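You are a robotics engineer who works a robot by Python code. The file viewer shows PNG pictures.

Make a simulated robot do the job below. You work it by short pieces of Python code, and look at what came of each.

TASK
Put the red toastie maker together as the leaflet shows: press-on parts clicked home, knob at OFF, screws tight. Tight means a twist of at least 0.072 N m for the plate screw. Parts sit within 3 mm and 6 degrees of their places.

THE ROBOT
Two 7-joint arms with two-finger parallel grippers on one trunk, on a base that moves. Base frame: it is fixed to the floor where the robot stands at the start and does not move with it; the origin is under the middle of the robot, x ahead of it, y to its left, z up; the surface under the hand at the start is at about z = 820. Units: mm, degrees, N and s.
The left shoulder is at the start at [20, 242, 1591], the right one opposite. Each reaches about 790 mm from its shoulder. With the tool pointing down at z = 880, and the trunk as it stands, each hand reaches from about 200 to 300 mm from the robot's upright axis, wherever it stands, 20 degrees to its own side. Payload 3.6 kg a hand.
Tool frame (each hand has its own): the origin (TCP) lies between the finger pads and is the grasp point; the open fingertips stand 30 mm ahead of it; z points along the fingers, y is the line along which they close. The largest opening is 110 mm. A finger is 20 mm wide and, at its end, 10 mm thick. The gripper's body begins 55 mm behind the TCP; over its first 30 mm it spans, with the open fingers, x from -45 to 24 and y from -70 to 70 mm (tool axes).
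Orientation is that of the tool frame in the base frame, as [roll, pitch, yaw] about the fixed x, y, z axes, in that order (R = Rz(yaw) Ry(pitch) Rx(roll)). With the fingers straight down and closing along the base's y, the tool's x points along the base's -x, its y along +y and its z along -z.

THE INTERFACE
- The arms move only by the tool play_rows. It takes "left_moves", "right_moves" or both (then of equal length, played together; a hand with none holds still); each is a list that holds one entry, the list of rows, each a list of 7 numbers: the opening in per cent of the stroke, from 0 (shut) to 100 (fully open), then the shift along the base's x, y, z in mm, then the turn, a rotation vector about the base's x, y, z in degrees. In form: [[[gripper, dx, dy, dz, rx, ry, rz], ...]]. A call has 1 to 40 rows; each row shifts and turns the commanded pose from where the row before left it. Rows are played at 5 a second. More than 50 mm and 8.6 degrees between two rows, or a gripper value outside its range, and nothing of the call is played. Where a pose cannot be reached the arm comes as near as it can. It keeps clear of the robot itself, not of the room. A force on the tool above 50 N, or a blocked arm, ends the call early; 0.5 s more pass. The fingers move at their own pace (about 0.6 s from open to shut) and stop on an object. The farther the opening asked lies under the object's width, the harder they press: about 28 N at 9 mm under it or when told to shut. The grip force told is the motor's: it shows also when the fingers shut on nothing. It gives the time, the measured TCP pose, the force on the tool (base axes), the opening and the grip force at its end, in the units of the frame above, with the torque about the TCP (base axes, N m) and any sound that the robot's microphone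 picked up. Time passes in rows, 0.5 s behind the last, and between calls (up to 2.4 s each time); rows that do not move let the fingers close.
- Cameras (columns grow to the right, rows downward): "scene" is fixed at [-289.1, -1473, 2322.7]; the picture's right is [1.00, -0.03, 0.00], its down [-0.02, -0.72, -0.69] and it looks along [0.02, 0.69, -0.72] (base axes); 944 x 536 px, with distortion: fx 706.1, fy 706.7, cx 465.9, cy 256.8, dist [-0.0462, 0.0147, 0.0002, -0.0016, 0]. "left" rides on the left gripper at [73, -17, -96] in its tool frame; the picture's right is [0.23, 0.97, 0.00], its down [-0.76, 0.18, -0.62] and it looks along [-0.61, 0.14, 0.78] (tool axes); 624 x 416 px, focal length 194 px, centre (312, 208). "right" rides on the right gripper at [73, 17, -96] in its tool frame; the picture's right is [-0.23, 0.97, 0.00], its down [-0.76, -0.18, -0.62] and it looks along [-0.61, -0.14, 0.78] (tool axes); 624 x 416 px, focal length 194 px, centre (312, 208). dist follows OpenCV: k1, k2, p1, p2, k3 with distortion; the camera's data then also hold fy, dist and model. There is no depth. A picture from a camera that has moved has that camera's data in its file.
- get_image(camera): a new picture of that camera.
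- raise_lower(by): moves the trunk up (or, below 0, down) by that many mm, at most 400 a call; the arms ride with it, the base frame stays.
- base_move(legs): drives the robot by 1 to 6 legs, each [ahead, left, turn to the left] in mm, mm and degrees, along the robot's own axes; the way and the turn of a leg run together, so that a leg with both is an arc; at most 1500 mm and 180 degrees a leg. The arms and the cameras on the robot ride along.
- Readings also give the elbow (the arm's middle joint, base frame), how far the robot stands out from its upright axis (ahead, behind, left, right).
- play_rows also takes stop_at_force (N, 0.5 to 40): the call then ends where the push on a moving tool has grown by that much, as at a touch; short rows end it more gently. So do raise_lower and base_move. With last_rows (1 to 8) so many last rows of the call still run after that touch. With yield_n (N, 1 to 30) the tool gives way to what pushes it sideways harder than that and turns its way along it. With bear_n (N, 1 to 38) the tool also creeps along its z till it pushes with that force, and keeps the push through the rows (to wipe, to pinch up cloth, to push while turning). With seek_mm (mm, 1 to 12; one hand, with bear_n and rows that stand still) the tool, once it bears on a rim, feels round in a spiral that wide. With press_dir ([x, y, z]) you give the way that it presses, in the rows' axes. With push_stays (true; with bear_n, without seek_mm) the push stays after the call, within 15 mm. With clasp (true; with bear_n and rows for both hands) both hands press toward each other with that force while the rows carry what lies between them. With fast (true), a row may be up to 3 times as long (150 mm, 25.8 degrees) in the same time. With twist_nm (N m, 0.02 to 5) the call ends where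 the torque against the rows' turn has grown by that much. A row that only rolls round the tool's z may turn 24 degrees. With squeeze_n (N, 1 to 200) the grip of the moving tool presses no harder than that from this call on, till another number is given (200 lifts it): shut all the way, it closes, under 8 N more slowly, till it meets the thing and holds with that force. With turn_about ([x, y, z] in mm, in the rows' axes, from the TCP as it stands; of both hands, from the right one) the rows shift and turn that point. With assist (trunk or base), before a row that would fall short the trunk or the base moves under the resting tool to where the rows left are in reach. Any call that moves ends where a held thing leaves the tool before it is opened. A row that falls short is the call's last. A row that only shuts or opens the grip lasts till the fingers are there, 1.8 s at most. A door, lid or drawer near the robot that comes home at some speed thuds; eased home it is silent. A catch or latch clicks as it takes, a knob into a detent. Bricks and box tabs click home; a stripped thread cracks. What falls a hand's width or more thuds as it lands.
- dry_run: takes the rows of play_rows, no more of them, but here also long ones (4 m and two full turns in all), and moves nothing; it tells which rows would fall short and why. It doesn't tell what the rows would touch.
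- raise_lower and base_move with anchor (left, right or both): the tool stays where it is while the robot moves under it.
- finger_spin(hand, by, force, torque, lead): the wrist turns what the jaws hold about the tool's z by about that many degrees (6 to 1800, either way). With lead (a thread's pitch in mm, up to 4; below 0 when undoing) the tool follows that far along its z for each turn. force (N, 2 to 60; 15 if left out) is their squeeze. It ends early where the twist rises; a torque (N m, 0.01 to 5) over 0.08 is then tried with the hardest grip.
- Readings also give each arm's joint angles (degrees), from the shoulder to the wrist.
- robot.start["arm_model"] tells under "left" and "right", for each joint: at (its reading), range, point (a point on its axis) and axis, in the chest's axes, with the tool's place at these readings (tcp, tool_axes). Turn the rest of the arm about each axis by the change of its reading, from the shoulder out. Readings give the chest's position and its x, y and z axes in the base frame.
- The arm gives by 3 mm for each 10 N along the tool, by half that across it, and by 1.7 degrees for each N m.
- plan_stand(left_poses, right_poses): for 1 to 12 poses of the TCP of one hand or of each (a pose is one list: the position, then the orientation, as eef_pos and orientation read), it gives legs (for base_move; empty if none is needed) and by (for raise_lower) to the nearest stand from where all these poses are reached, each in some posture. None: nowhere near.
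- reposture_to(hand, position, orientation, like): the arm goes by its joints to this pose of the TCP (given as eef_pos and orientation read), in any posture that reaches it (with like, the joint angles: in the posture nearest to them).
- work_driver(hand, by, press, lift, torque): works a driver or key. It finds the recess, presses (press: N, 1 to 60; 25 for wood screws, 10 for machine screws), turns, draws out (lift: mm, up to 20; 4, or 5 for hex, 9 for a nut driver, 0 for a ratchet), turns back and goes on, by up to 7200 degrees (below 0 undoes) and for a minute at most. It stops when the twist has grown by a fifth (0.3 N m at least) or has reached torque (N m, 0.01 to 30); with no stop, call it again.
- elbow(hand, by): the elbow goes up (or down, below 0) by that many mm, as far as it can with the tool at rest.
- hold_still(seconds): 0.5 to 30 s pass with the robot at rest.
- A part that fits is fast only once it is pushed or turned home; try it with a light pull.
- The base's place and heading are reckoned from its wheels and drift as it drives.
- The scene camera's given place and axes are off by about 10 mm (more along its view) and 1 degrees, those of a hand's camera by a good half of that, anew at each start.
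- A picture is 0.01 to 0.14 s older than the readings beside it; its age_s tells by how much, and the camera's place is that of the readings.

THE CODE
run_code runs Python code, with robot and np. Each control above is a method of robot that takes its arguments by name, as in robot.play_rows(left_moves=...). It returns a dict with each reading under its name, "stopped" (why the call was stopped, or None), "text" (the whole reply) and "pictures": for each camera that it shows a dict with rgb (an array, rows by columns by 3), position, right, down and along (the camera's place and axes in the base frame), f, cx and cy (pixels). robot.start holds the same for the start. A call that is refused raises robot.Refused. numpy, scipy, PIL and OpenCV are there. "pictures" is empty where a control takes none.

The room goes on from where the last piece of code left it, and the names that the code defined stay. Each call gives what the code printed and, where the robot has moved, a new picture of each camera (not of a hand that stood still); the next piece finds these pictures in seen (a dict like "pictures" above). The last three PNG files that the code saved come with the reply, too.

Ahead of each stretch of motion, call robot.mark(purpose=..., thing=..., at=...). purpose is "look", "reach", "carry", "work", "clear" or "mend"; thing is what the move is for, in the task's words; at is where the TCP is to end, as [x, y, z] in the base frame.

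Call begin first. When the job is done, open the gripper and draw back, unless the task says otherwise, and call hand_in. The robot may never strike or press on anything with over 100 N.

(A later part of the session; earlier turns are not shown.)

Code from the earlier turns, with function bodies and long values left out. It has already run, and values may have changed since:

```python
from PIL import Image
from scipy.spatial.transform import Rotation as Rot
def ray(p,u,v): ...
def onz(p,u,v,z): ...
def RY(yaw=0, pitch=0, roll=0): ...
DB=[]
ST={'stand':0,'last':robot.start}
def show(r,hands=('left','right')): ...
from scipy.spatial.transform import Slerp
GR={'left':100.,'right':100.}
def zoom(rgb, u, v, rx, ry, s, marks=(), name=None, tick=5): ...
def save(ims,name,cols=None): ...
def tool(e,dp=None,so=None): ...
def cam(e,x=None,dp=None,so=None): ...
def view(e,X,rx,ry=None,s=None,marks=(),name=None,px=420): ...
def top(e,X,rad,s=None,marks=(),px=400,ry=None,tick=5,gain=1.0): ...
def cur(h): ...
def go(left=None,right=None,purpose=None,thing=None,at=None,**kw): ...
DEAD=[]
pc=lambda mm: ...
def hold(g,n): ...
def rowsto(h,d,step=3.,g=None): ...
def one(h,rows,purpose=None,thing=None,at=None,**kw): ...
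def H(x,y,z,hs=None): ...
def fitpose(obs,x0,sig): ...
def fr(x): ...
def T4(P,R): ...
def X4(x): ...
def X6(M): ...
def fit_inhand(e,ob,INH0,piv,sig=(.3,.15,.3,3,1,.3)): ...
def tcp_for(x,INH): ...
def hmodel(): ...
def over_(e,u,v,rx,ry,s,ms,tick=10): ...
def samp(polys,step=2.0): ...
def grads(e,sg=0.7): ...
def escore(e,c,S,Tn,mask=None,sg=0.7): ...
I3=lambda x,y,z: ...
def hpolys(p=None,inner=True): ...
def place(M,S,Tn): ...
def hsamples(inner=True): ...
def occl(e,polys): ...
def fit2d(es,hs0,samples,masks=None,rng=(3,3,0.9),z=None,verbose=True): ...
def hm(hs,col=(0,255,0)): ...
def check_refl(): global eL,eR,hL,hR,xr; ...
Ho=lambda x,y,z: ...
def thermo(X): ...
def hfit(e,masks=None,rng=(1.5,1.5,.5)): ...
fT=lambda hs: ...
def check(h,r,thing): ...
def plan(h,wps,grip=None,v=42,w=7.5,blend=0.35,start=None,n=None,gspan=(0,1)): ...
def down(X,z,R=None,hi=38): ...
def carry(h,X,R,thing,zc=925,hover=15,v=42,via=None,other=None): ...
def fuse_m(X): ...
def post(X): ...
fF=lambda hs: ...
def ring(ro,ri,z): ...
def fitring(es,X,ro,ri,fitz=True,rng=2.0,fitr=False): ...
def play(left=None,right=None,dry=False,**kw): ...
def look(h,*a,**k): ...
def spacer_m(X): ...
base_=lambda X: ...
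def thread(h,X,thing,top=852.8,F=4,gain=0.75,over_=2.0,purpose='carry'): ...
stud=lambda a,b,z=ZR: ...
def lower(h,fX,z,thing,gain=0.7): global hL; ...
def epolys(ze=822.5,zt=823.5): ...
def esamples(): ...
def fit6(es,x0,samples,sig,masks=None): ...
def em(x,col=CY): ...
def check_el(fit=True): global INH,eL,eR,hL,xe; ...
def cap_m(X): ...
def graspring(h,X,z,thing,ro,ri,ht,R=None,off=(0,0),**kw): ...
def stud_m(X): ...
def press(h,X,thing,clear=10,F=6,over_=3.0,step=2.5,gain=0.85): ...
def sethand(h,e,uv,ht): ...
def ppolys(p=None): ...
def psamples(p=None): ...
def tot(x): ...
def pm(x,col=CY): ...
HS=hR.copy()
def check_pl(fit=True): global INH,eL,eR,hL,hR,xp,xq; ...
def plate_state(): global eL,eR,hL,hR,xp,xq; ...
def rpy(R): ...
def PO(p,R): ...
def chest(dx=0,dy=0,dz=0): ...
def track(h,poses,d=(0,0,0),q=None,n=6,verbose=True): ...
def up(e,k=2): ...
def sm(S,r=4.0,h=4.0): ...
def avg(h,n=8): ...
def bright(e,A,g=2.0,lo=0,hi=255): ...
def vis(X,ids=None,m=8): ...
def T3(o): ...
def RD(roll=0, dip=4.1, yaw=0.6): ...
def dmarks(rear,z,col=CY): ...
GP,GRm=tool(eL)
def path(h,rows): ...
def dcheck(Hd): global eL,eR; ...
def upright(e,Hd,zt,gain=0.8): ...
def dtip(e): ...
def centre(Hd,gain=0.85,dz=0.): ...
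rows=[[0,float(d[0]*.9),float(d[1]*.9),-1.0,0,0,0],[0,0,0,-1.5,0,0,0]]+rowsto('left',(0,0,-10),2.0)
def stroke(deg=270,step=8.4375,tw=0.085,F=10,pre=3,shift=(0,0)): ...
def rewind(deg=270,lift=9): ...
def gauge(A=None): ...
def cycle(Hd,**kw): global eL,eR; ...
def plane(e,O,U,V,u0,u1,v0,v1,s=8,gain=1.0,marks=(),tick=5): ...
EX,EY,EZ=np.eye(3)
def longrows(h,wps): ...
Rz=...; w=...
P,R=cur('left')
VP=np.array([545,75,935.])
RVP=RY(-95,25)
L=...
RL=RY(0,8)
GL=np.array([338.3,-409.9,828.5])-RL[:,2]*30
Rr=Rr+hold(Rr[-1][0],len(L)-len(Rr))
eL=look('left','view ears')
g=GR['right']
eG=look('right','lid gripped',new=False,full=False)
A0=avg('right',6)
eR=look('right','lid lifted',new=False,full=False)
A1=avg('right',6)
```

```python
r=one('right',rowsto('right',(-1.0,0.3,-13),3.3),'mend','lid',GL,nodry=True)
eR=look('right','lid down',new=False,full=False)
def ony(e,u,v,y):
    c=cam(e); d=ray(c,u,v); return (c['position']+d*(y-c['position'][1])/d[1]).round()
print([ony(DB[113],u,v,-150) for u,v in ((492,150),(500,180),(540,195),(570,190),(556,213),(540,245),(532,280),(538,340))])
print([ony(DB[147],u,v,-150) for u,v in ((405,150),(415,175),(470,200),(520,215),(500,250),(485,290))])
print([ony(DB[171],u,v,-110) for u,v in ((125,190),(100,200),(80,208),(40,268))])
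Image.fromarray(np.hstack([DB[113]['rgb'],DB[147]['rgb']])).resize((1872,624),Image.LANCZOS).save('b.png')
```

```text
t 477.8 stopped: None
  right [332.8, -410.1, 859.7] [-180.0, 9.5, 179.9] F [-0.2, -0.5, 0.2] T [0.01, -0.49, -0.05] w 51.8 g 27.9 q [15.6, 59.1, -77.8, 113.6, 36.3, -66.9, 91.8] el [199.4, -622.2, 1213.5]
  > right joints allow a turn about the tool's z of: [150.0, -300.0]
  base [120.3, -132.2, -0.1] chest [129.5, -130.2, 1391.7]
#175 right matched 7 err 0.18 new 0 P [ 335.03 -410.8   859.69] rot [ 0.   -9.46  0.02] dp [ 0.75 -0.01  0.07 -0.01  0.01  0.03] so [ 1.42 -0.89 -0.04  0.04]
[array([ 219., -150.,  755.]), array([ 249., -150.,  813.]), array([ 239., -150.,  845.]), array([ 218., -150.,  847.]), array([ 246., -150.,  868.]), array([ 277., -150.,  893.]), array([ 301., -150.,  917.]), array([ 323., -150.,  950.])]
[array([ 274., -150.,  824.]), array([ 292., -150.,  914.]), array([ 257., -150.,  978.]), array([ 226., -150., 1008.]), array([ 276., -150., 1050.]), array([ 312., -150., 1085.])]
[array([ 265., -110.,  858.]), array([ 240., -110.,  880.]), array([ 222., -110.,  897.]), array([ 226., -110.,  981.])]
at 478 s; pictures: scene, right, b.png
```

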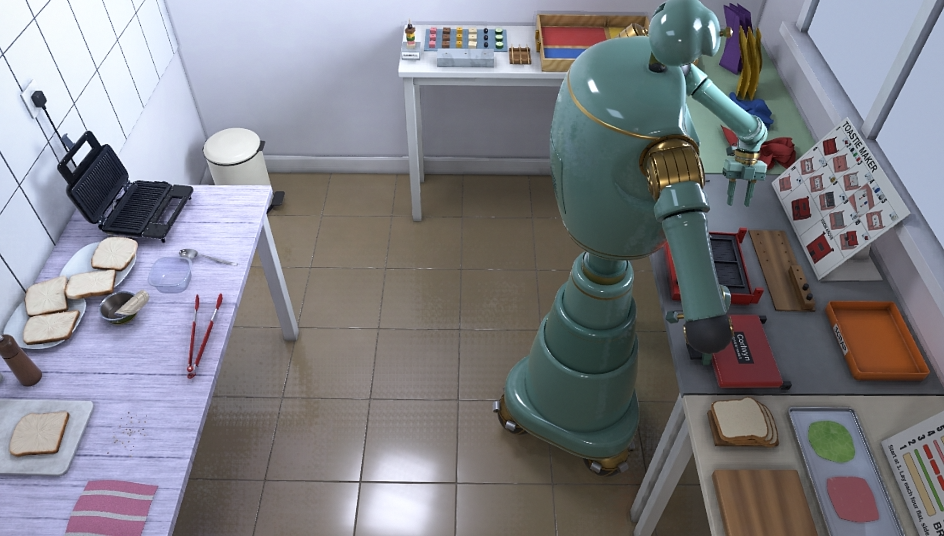

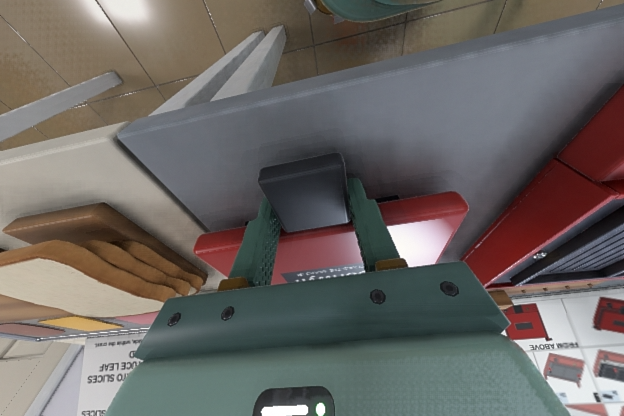

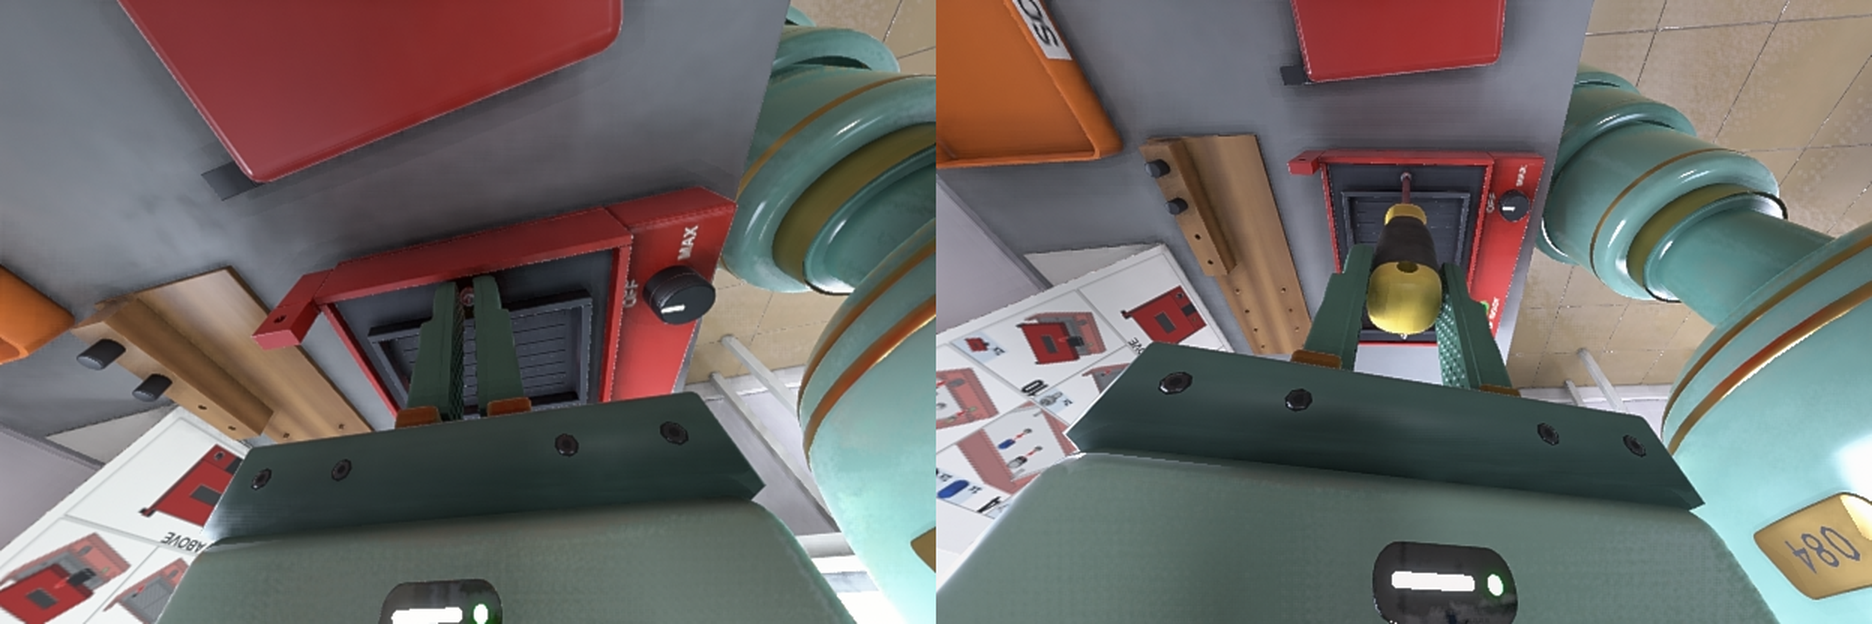

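```python
robot.mark(purpose='mend',thing='lid',at=[430,-538,1000])
RLc=RY(-90); RRc=RY(90); P,R=cur('right'); PL,RL_=cur('left')
g0=GR['right']; GR['right']=pc(64)
Rr=plan('right',[(P+[-4,0,42],R,25),((380,-480,975),RY(40,4)),((430,-540,1000),RRc)],grip=pc(80),gspan=(.3,.8))
GR['right']=g0
L=plan('left',[((520,0,985),RY(-93,15)),((430,-280,1000),RLc)],grip=pc(80),n=len(Rr))
play(hold(GR['left'],2)+L,[[g0,0,0,-1.5,0,0,0],[pc(64),0,0,0,0,0,0]]+Rr,dry=True)
play(right=[[g0,0,0,-1.5,0,0,0],[pc(64),0,0,0,0,0,0]],quiet=True)
go(L,Rr,'reach','lid',(430,-540,1000))
robot.mark(purpose='reach',thing='lid',at=[430,-540,900])
r=robot.raise_lower(by=-100); show(r)
ST['nleft']=ST.get('nleft',0)+1; ST['nright']=ST.get('nright',0)+1
eL=look('left','lid side'); eR=look('right','lid side')
Image.fromarray(np.hstack([eL['rgb'],eR['rgb']])).resize((1872,624),Image.LANCZOS).save('b.png')
```

```text
dry: every row is in reach
dry: every row is in reach
t 482.6 stopped: None
  left [430.8, -279.5, 999.1] [-180.0, 0.0, 89.9] F [0.2, 0.7, 0.9] T [-0.05, -0.01, -0.02] w 80.2 g 0.1 q [61.1, -14.6, -96.0, 71.3, 92.1, -99.7, 29.9] el [399.5, 4.3, 1238.6]
  right [427.3, -540.9, 996.8] [-179.9, -1.8, -90.0] F [-0.6, 0.2, 0.3] T [-0.04, 0.02, 0.0] w 79.8 g 0.0 q [39.8, 78.2, -72.4, 112.8, 86.4, -76.6, -29.4] el [214.1, -672.1, 1325.6]
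  > left joints allow a turn about the tool's z of: [200.0, -140.0]
  > right joints allow a turn about the tool's z of: [200.0, -140.0]
  base [120.3, -132.2, -0.1] chest [129.6, -130.7, 1391.7]
t 484.4 stopped: None
  left [429.2, -279.4, 900.0] [-180.0, 0.0, 89.9] F [0.0, 0.5, 0.5] T [0.02, 0.03, 0.02] w 80.2 g 0.0 q [62.0, -14.2, -95.6, 74.8, 91.1, -102.3, 33.8] el [415.6, 8.1, 1132.5]
  right [427.1, -539.7, 896.6] [-179.9, -1.8, -90.0] F [0.3, -0.3, 0.9] T [-0.03, -0.03, -0.02] w 79.8 g 0.1 q [29.2, 79.4, -59.9, 115.7, 84.5, -77.4, -28.5] el [211.4, -675.7, 1223.1]
  base [120.3, -132.2, -0.1] chest [145.3, -129.3, 1292.1]
#176 left matched 15 err 0.62 new 1 P [ 431.06 -280.08  900.05] rot [  0.04  -0.03 -90.14] dp [ 0.28 -0.24  0.01 -0.02 -0.06 -0.07] so [ 1.52 -0.95 -0.06  0.05]
#177 right matched 1 err None new 0 P [ 428.74 -540.02  896.59] rot [-0.1   1.78 90.11] dp [0. 0. 0. 0. 0. 0.] so [ 1.52 -0.95 -0.06  0.05]
at 484 s; pictures: scene, right, left, b.png
```

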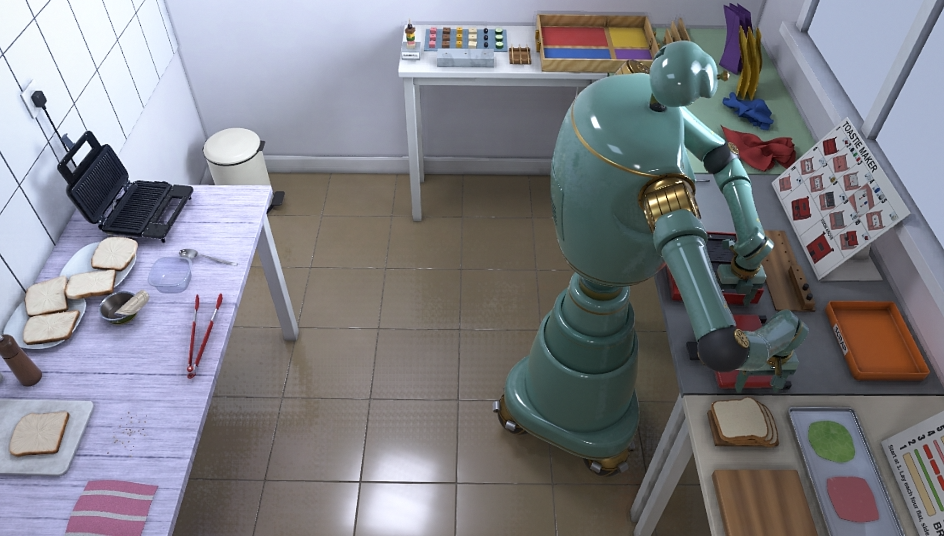

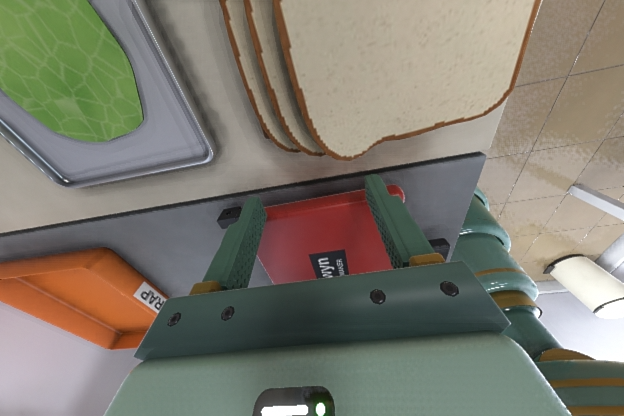

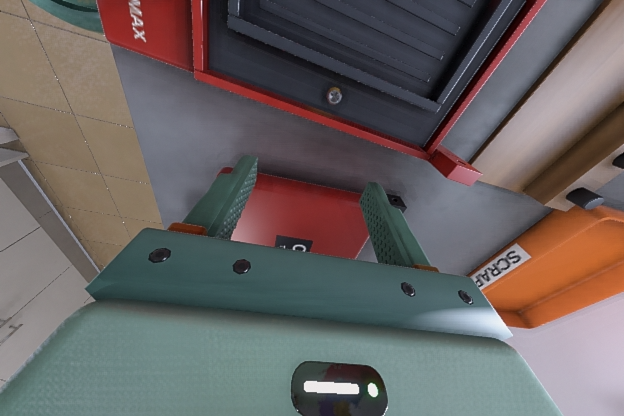

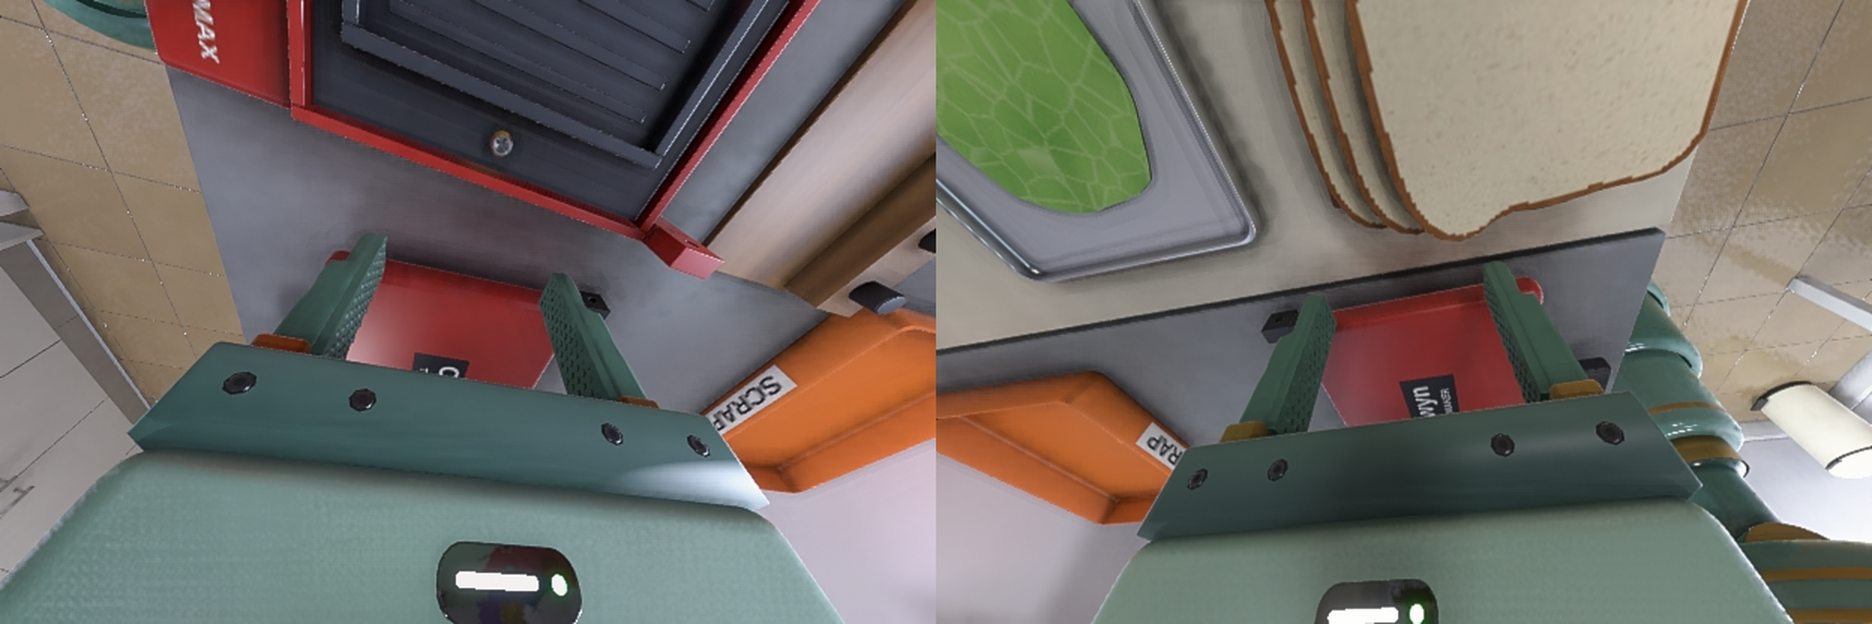

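```python
print([onz(cam(eR),345,160,z).round() for z in (840,855,870)])
bL=bright(eL,avg('left',6),1.0); bR=bright(eR,avg('right',6),1.0)
save([plane(bL,(0,-302,0),EX,EZ,335,545,815,865,9,1.6),plane(bR,(0,-518,0),EX,EZ,335,545,815,865,9,1.6)],'a.png',1)
save([top(bL,(430,-350,854),50,ry=60,px=720,gain=1.3),top(bR,(430,-470,854),50,ry=60,px=720,gain=1.3)],'b.png')
```

```text
[array([ 398., -553.,  840.]), array([ 399., -560.,  855.]), array([ 401., -567.,  870.])]
at 484 s; pictures: a.png, b.png
```

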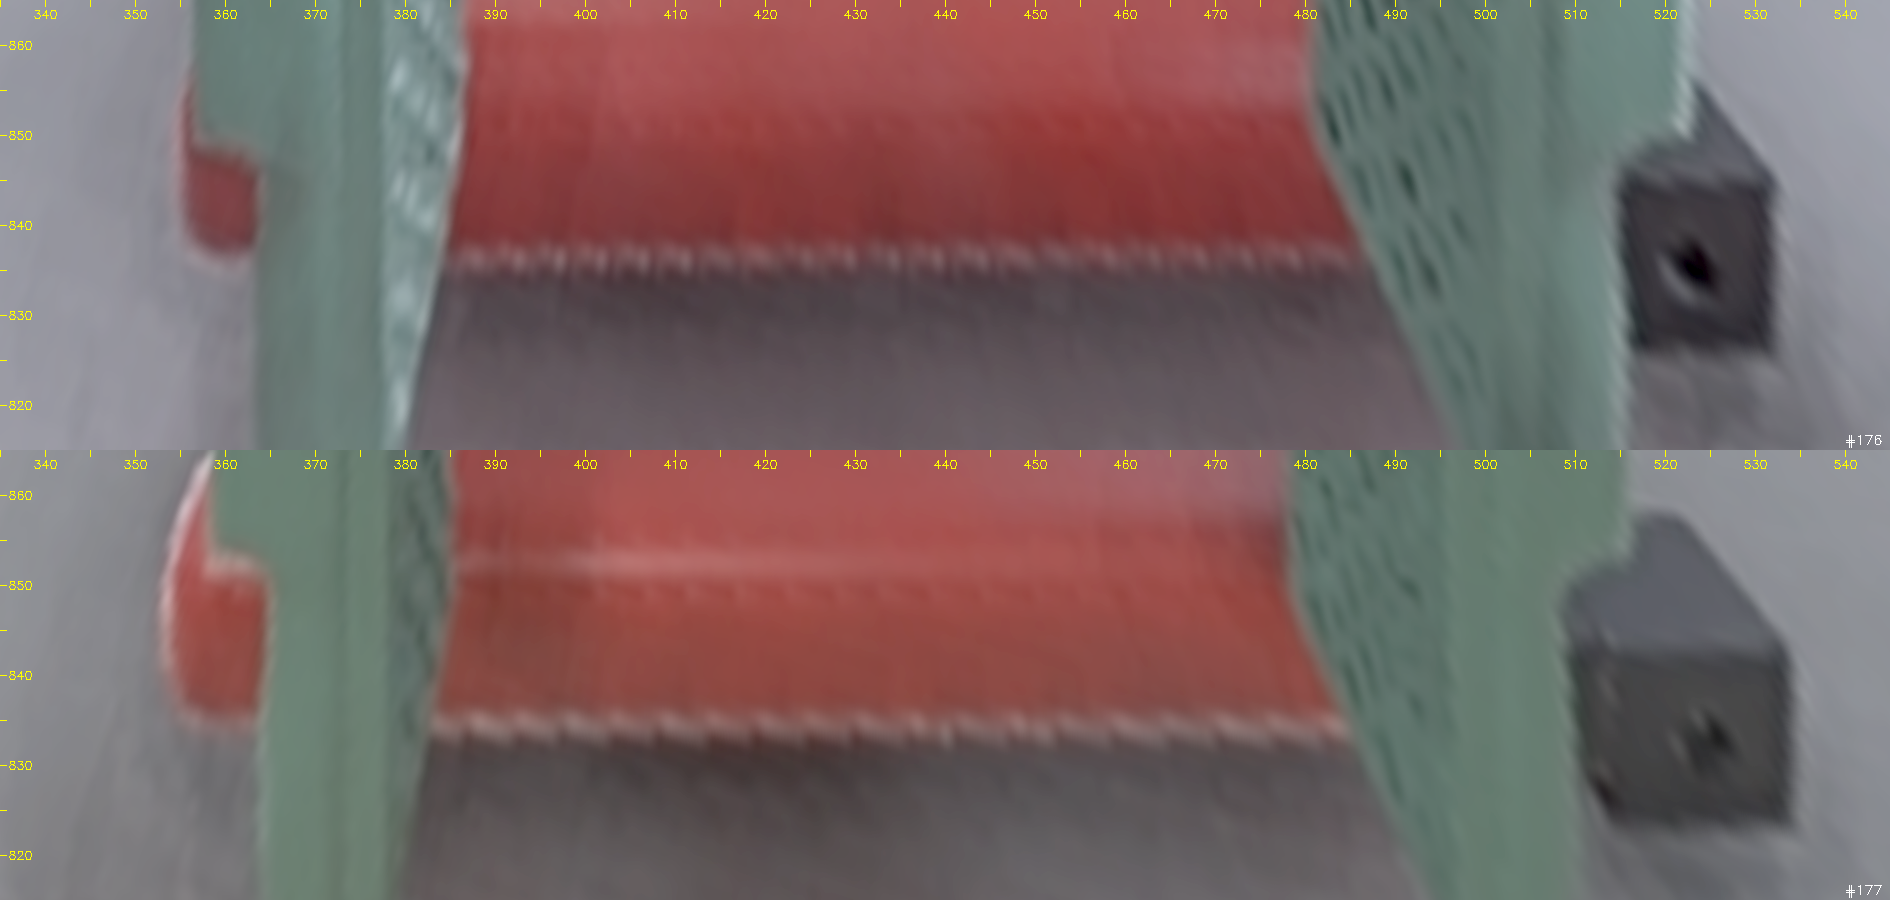

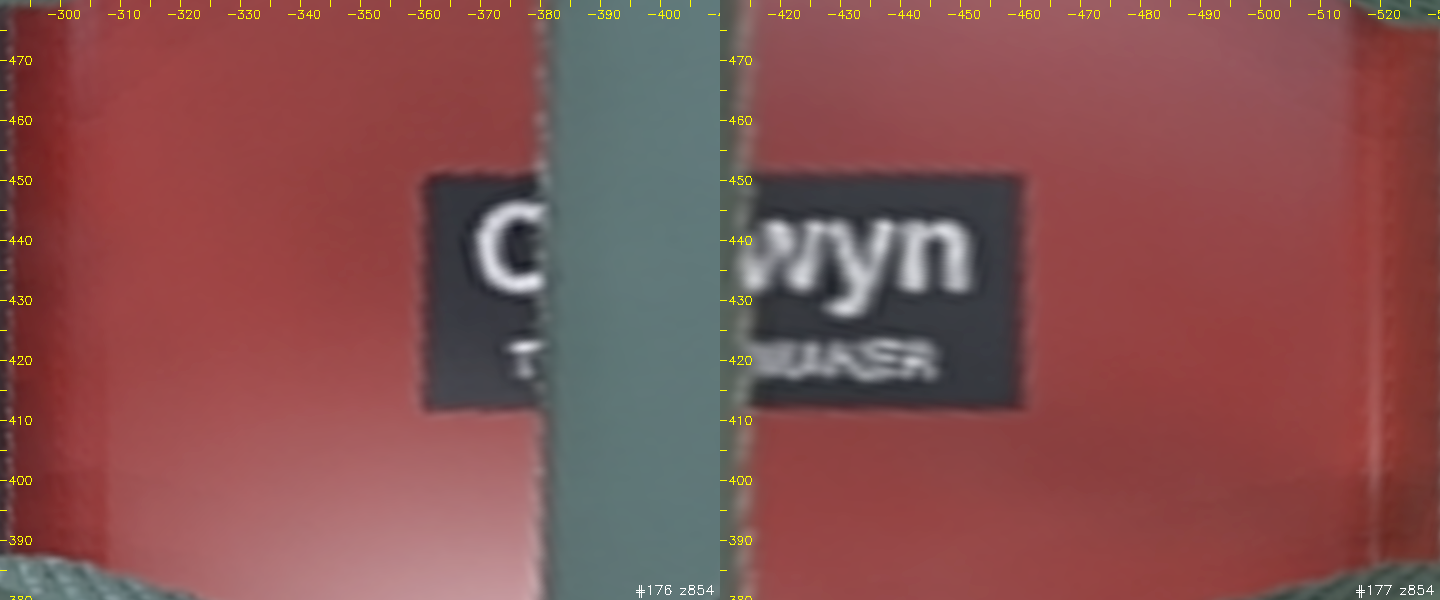

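```python
TL=np.array([429.5,-289.5,861.]); TR_=np.array([429.5,-531.5,861.])
PL=cur('left')[0]; PR=cur('right')[0]
L=plan('left',[((TL[0],TL[1]+2,882),RLc,12),(TL,None,8)],grip=pc(62)); Rr=plan('right',[((TR_[0],TR_[1]-2,882),RRc,12),(TR_,None,8)],grip=pc(62),n=len(L))
go(L,Rr,'reach','lid',TR_)
eL=look('left','lid side',new=False,full=False); eR=look('right','lid side',new=False,full=False)
Image.fromarray(np.hstack([eL['rgb'],eR['rgb']])).resize((1872,624),Image.LANCZOS).save('b.png')
```

```text
dry: every row is in reach
t 486.0 stopped: None
  left [429.7, -289.1, 860.4] [-179.7, -0.3, 89.9] F [-0.2, 0.1, 0.0] T [0.02, -0.01, 0.01] w 62.4 g 0.1 q [57.4, -17.5, -97.0, 65.0, 85.7, -96.6, 26.9] el [397.9, -11.7, 1114.4]
  right [427.6, -530.1, 861.2] [179.9, 0.3, -90.5] F [0.2, 0.0, -1.2] T [-0.02, -0.03, 0.03] w 61.7 g 0.0 q [26.9, 75.1, -61.1, 110.8, 81.4, -73.0, -30.7] el [218.7, -666.2, 1199.9]
  > left joints allow a turn about the tool's z of: [200.0, -140.0]
  > right joints allow a turn about the tool's z of: [200.0, -140.0]
  base [120.3, -132.2, -0.1] chest [146.8, -129.0, 1291.4]
#178 left matched 3 err None new 0 P [ 430.99 -290.37  860.73] rot [ -0.32   0.25 -90.07] dp [0. 0. 0. 0. 0. 0.] so [ 1.52 -0.95 -0.06  0.05]
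#179 right matched 0 err None new 0 P [ 428.91 -530.77  861.17] rot [ 0.09 -0.31 89.65] dp [0. 0. 0. 0. 0. 0.] so [ 1.52 -0.95 -0.06  0.05]
at 486 s; pictures: scene, right, left, b.png
```

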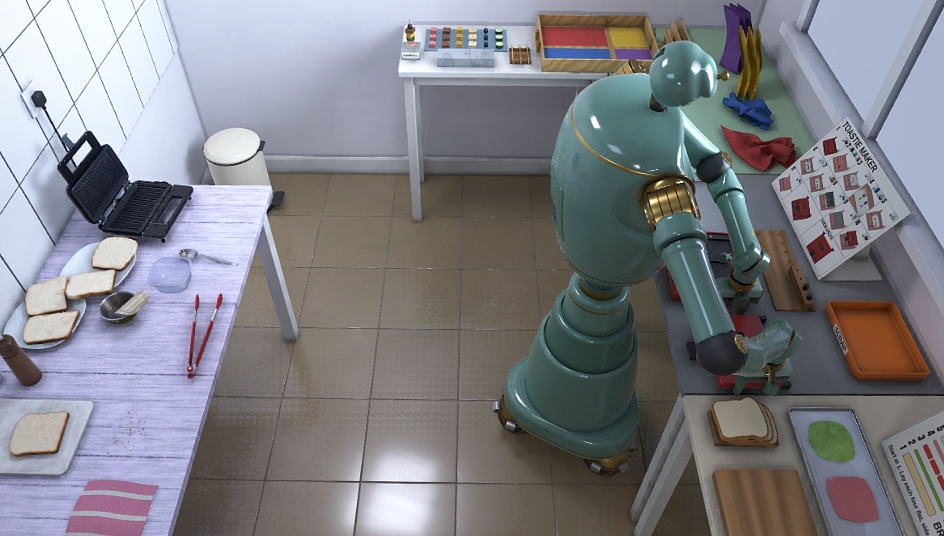

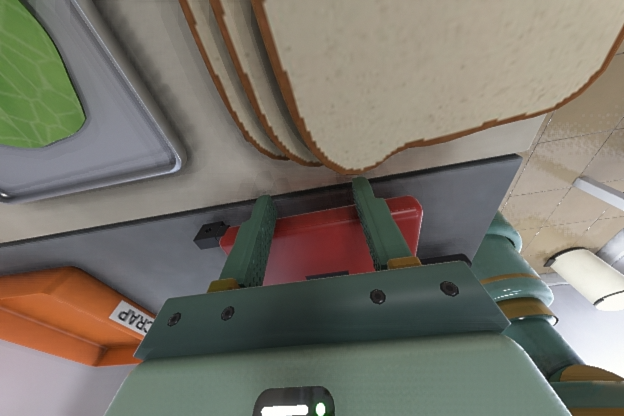

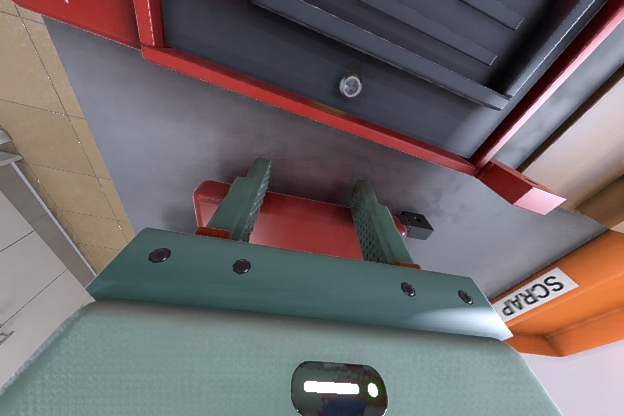

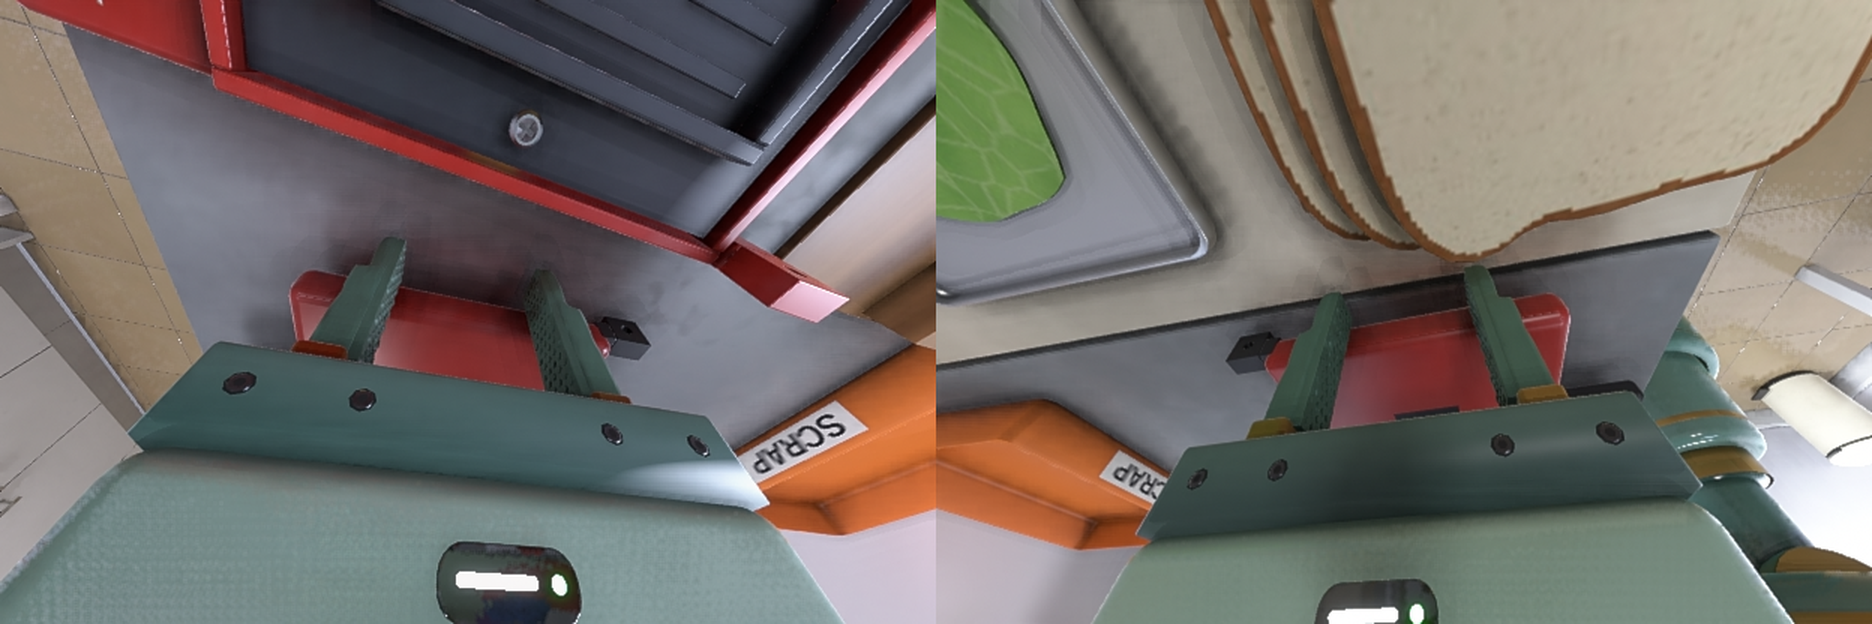

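```python
FC=18
def mid():
    a=np.array(ST['last']['left_eef_pos']); b=np.array(ST['last']['right_eef_pos']); return [float(x) for x in (a-b)/2+[0,0,-15]]
def clasp(rows,purpose='carry',at=None,**kw):
    L=[[GR['left']]+list(r[1:]) for r in rows]; Rr=[[GR['right']]+list(r[1:]) for r in rows]
    return go(L,Rr,purpose,'lid',at if at is not None else cur('right')[0],nodry=True,bear_n=FC,clasp=True,turn_about=mid(),**kw)
r=clasp(hold(0,4)+rowsto('right',(0,0,12),4)+hold(0,3),at=(429,-528,873))
eL=look('left','lid clasped',new=False,full=False); eR=look('right','lid clasped',new=False,full=False)
Image.fromarray(np.hstack([eL['rgb'],eR['rgb']])).resize((1872,624),Image.LANCZOS).save('b.png')
save([plane(eL,(0,tool(eL)[0][1]-10,0),EX,EZ,335,545,830,875,9,1.6),plane(eR,(0,tool(eR)[0][1]+10,0),EX,EZ,335,545,830,875,9,1.6)],'a.png',1)
```

```text
t 488.1 stopped: None
  left [432.1, -291.7, 867.7] [-179.9, -0.8, 89.7] F [-1.4, 17.5, -3.4] T [0.15, 0.06, -0.3] w 62.3 g 0.7 q [58.2, -18.1, -96.5, 65.0, 86.9, -98.3, 27.5] el [396.5, -12.3, 1118.2]
  right [427.9, -529.4, 870.9] [179.9, -0.6, -90.4] F [0.2, -17.7, -3.7] T [-0.16, -0.05, -0.04] w 61.7 g 0.0 q [27.7, 75.8, -60.8, 112.8, 81.7, -75.3, -28.5] el [216.2, -669.5, 1203.4]
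  > left_mean force: [-1.47, 17.73, -3.37]
  > right_mean force: [0.77, -17.87, -3.46]
  > left joints allow a turn about the tool's z of: [200.0, -140.0]
  > right joints allow a turn about the tool's z of: [200.0, -140.0]
  base [120.3, -132.2, -0.1] chest [147.2, -129.3, 1291.4]
#180 left matched 5 err 0.34 new 0 P [ 432.33 -292.47  867.91] rot [ -0.14   0.78 -90.31] dp [-0.45  0.07 -0.2  -0.01 -0.01  0.02] so [ 1.52 -0.95 -0.06  0.05]
#181 right matched 0 err None new 0 P [ 429.56 -529.6   871.18] rot [ 0.07  0.63 89.68] dp [0. 0. 0. 0. 0. 0.] so [ 1.52 -0.95 -0.06  0.05]
at 488 s; pictures: scene, right, left, b.png, a.png
```

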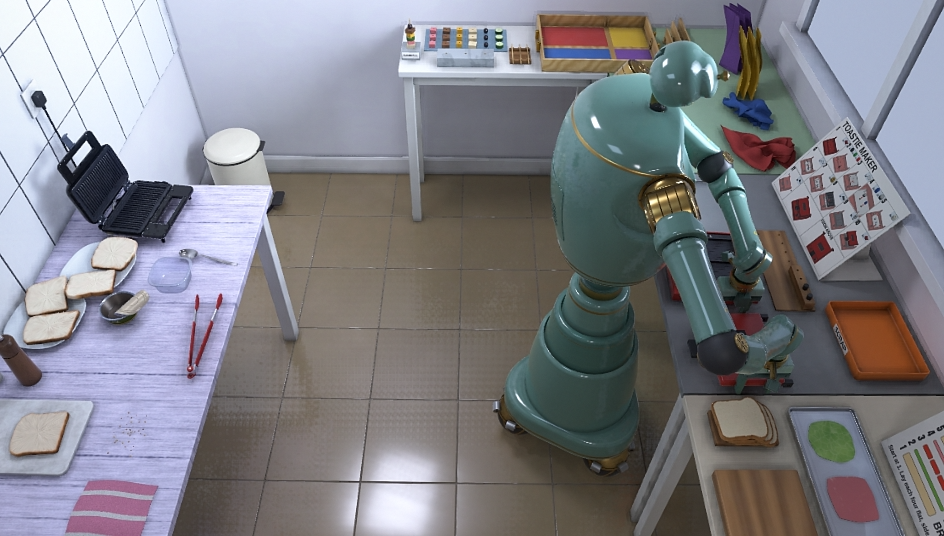

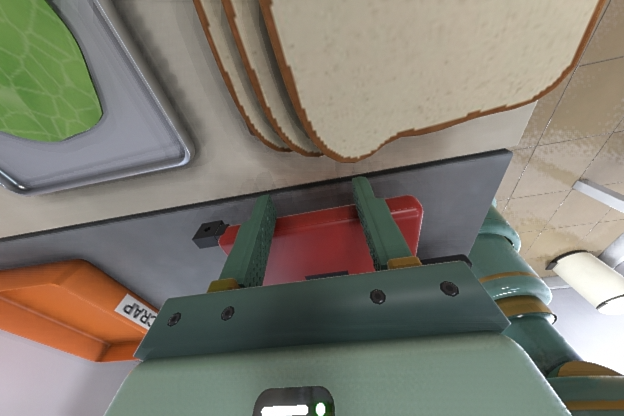

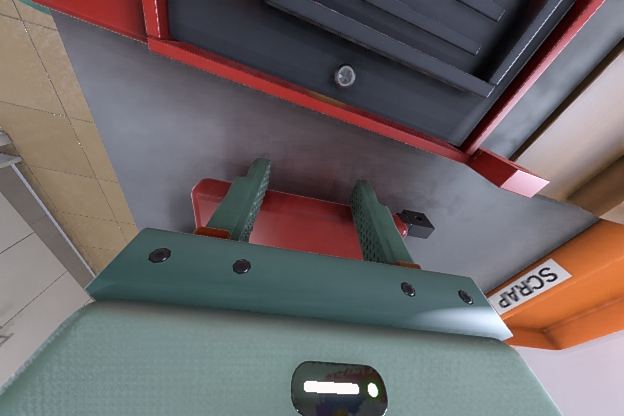

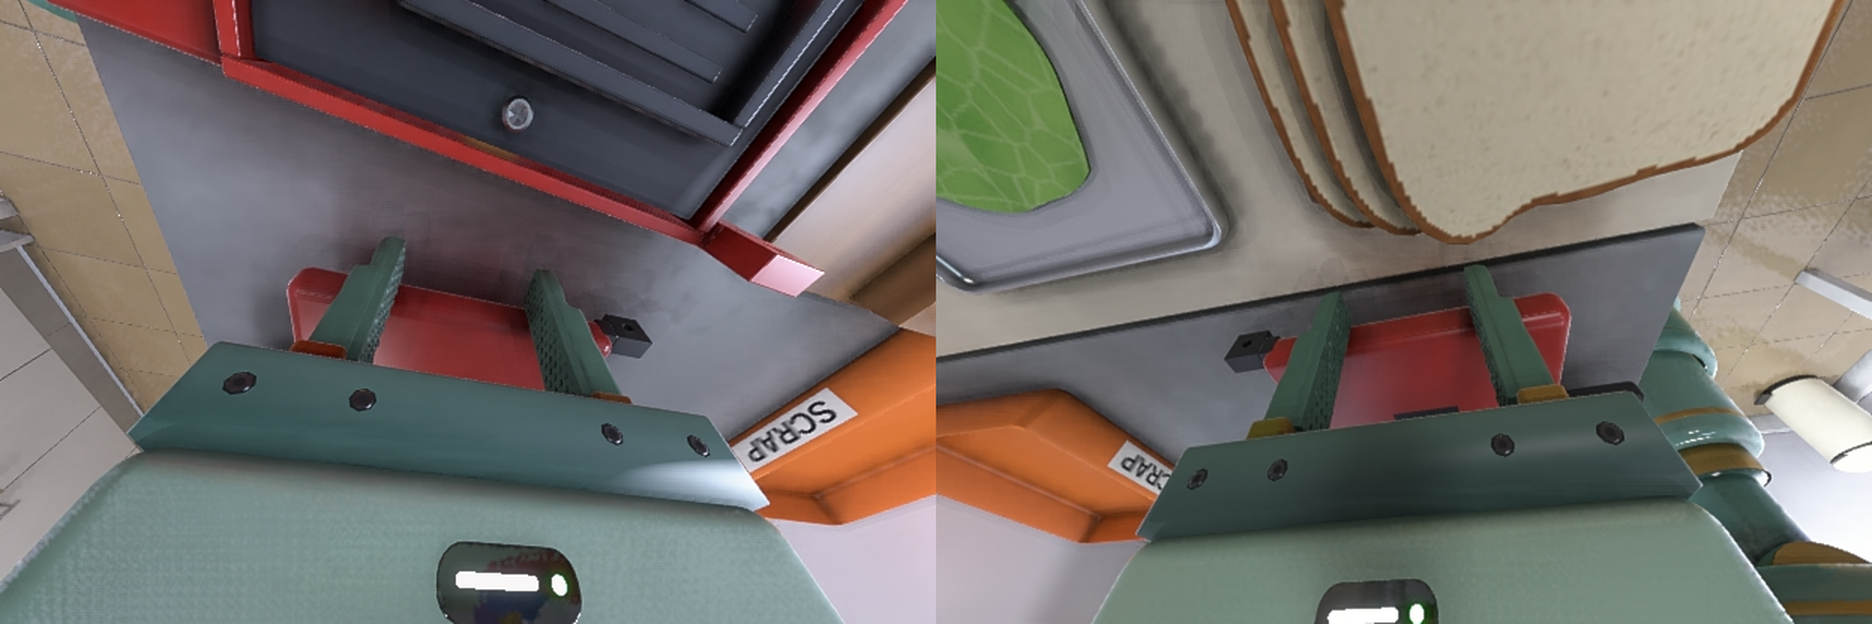

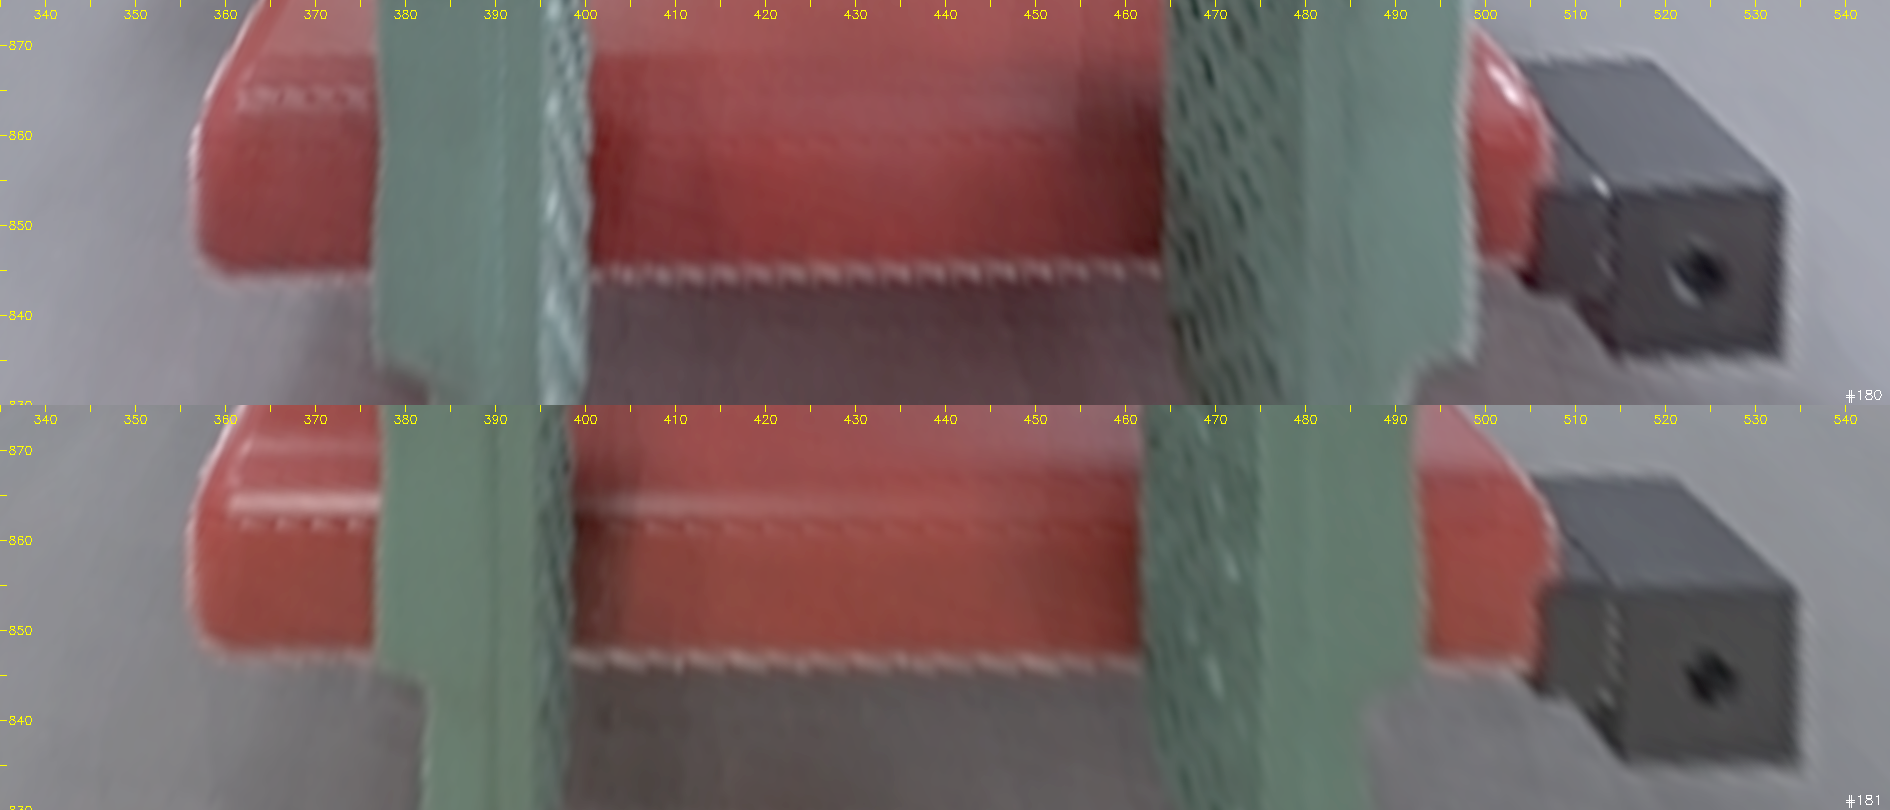

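```python
hs_=hfit(DB[176]); print(HS)
M0=(tool(eL)[0]+tool(eR)[0])/2; O0=np.array([432.6,-411.0]); yaw0=0.15
dyaw=HS[2]-yaw0; Rz=Rot.from_euler('z',dyaw,degrees=True).as_matrix()
M1=np.r_[HS[:2]+(Rz@np.r_[M0[:2]-O0,0])[:2],M0[2]+(885-830)]
I3=np.eye(3); zc=M0[2]+(899-830)
w=[((M0[0],M0[1]+4,zc-18),I3,22),((M0[0]+1,M0[1]+35,zc),Slerp([0,1],Rot.from_matrix([I3,Rz]))(.1).as_matrix()),((M1[0],M1[1]-14,zc),Rz),(M1,None,8)]
rows=plan('right',w,v=28,start=(M0,I3))+hold(0,2); print(len(rows),M0,M1)
print(robot.dry_run(left_moves=[[[GR['left']]+r[1:] for r in rows]],right_moves=[[[GR['right']]+r[1:] for r in rows]],turn_about=mid())['text'])
print(np.cumsum(np.array(rows)[:,1:4],0).round().tolist())
```

```text
Traceback (most recent call last):
  File "code165", line 1, in <module>
    hs_=hfit(DB[176]); print(HS)
  File "code57", line 9, in hfit
    return fit2d([e],HS,hsamples(),masks,rng=rng)
  File "code50", line 28, in fit2d
    sc=np.array([f(g) for g in G]); best=None
                 ~^^^
  File "code50", line 26, in f
    S,Tn=place(hx(x),S0_,T0); return -sum(escore(e,c,S,Tn,m,sg) for e,c,m in zip(es,C,masks))
               ~~^^^
TypeError: 'numpy.ndarray' object is not callable
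at 488 s; pictures: none, as the robot has not moved
```

```python
import linecache,re,types
src={}
for k in range(1,170):
    ls=linecache.getlines('code%d'%k)
    if ls: src[k]=''.join(ls)
print(len(src))
defs={}
for k,s in src.items():
    for m in re.finditer(r'^(?:def (\w+)\(|(\w+)=lambda)',s,re.M): defs.setdefault(m.group(1) or m.group(2),[]).append(k)
print({n:ks for n,ks in defs.items() if not callable(globals().get(n))})
print({n:ks for n,ks in defs.items() if len(ks)>1 and ks[0]<100<ks[-1]})
for k,s in src.items():
    for l in s.split('\n'):
        if re.match(r'(def hx|hx=lambda|def hy|hy=lambda)',l): print(k,l)
```

```text
166
{'hx': [49]}
{'ony': [6, 160]}
49 def hx(hs): return X4(np.array([hs[0],hs[1],0,0,0,hs[2]]))
at 488 s; pictures: none, as the robot has not moved
```

```python
def hx(hs): return X4(np.array([hs[0],hs[1],0,0,0,hs[2]]))
hs_=hfit(DB[176]); hfit(DB[167]); print(HS)
M0=(tool(eL)[0]+tool(eR)[0])/2; O0=np.array([432.6,-411.0]); yaw0=0.15
dyaw=HS[2]-yaw0; Rz=Rot.from_euler('z',dyaw,degrees=True).as_matrix()
M1=np.r_[HS[:2]+(Rz@np.r_[M0[:2]-O0,0])[:2],M0[2]+(885-830)]
I3=np.eye(3); zc=M0[2]+(899-830)
w=[((M0[0],M0[1]+2,zc-14),I3,22),((M0[0]+1,M0[1]+30,zc),Slerp([0,1],Rot.from_matrix([I3,Rz]))(.1).as_matrix()),((M1[0],M1[1]-10,zc),Rz),(M1,None,8)]
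rows=plan('right',w,v=28,start=(M0,I3))+hold(0,2); print(len(rows),M0,M1)
print(robot.dry_run(left_moves=[[[GR['left']]+r[1:] for r in rows]],right_moves=[[[GR['right']]+r[1:] for r in rows]],turn_about=mid())['text'])
print(np.cumsum(np.array(rows)[:,1:4],0).round().tolist())
```

```text
fit [176] [ 441.79 -121.58   -5.39] 1067 median 688
fit [167] [ 441.15 -121.68   -4.98] 2912 median 2507
[ 441.31200763 -121.91130263   -5.28953191]
18 [ 430.94696601 -411.03626853  869.54265519] [ 439.6629795  -121.79070816  924.54265519]
every row is in reach
[[0.0, 0.0, 11.0], [0.0, 1.0, 33.0], [0.0, 4.0, 54.0], [1.0, 26.0, 67.0], [2.0, 53.0, 69.0], [3.0, 81.0, 69.0], [3.0, 108.0, 69.0], [4.0, 136.0, 69.0], [5.0, 164.0, 69.0], [6.0, 191.0, 69.0], [7.0, 219.0, 69.0], [8.0, 247.0, 69.0], [8.0, 272.0, 68.0], [9.0, 283.0, 64.0], [9.0, 288.0, 57.0], [9.0, 289.0, 55.0], [9.0, 289.0, 55.0], [9.0, 289.0, 55.0]]
at 488 s; pictures: scene
```

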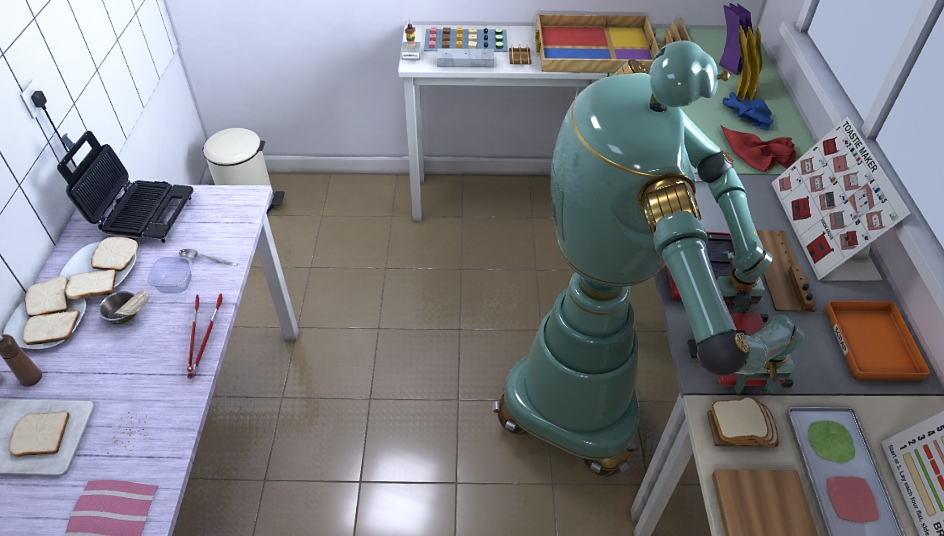

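```python
r=clasp(rows,at=(429,-240,926))
def lidlook():
    global eL,eR
    eL=look('left','lid over',new=False,full=False); eR=look('right','lid over',new=False,full=False)
    Image.fromarray(np.hstack([eL['rgb'],eR['rgb']])).resize((1872,624),Image.LANCZOS).save('b.png')
lidlook()
hX=H(1,0,0)-H(0,0,0); hY=H(0,1,0)-H(0,0,0)
def hv(e,y,u0=60,u1=120,z0=855,z1=915,s=8,g=1.5,marks=()): return plane(e,H(0,y,0),hX,EZ,u0,u1,z0,z1,s,g,marks)
save([hv(eL,119.9),hv(eL,108),hv(eR,-119.9),hv(eR,-108)],'a.png')
```

```text
t 492.1 stopped: None
  left [445.2, -31.7, 926.4] [-180.0, 0.0, 84.5] F [-0.5, 0.1, -1.0] T [-0.01, -0.01, 0.0] w 62.2 g 0.0 q [65.8, 31.9, -94.0, 117.8, 92.0, -102.6, 24.6] el [416.0, 251.4, 1155.9]
  right [428.5, -205.5, 934.1] [-179.0, 0.0, -95.7] F [-2.3, -3.3, 14.8] T [-0.15, -0.5, -0.08] w 61.5 g 0.0 q [50.8, 27.5, -79.0, 120.1, 93.2, -122.8, 43.6] el [382.4, -491.9, 1094.5]
  > left_mean force: [0.27, -0.1, -0.01]
  > right_mean force: [-1.76, -4.48, 15.2]
  > left joints allow a turn about the tool's z of: [190.0, -140.0]
  > right joints allow a turn about the tool's z of: [130.0, -210.0]
  base [120.2, -132.1, -0.1] chest [144.1, -129.8, 1290.6]
#182 left matched 87 err 0.4 new 0 P [446.23 -33.89 925.93] rot [ -0.04  -0.04 -95.58] dp [-0.76 -0.68 -0.13 -0.08 -0.02 -0.08] so [ 1.52 -0.95 -0.06  0.05]
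#183 right matched 44 err 0.32 new 0 P [ 429.54 -206.24  933.59] rot [-1.02 -0.   84.37] dp [ 0.07 -0.23 -0.31 -0.01 -0.01  0.  ] so [ 1.52 -0.95 -0.06  0.05]
at 492 s; pictures: scene, right, left, b.png, a.png
```

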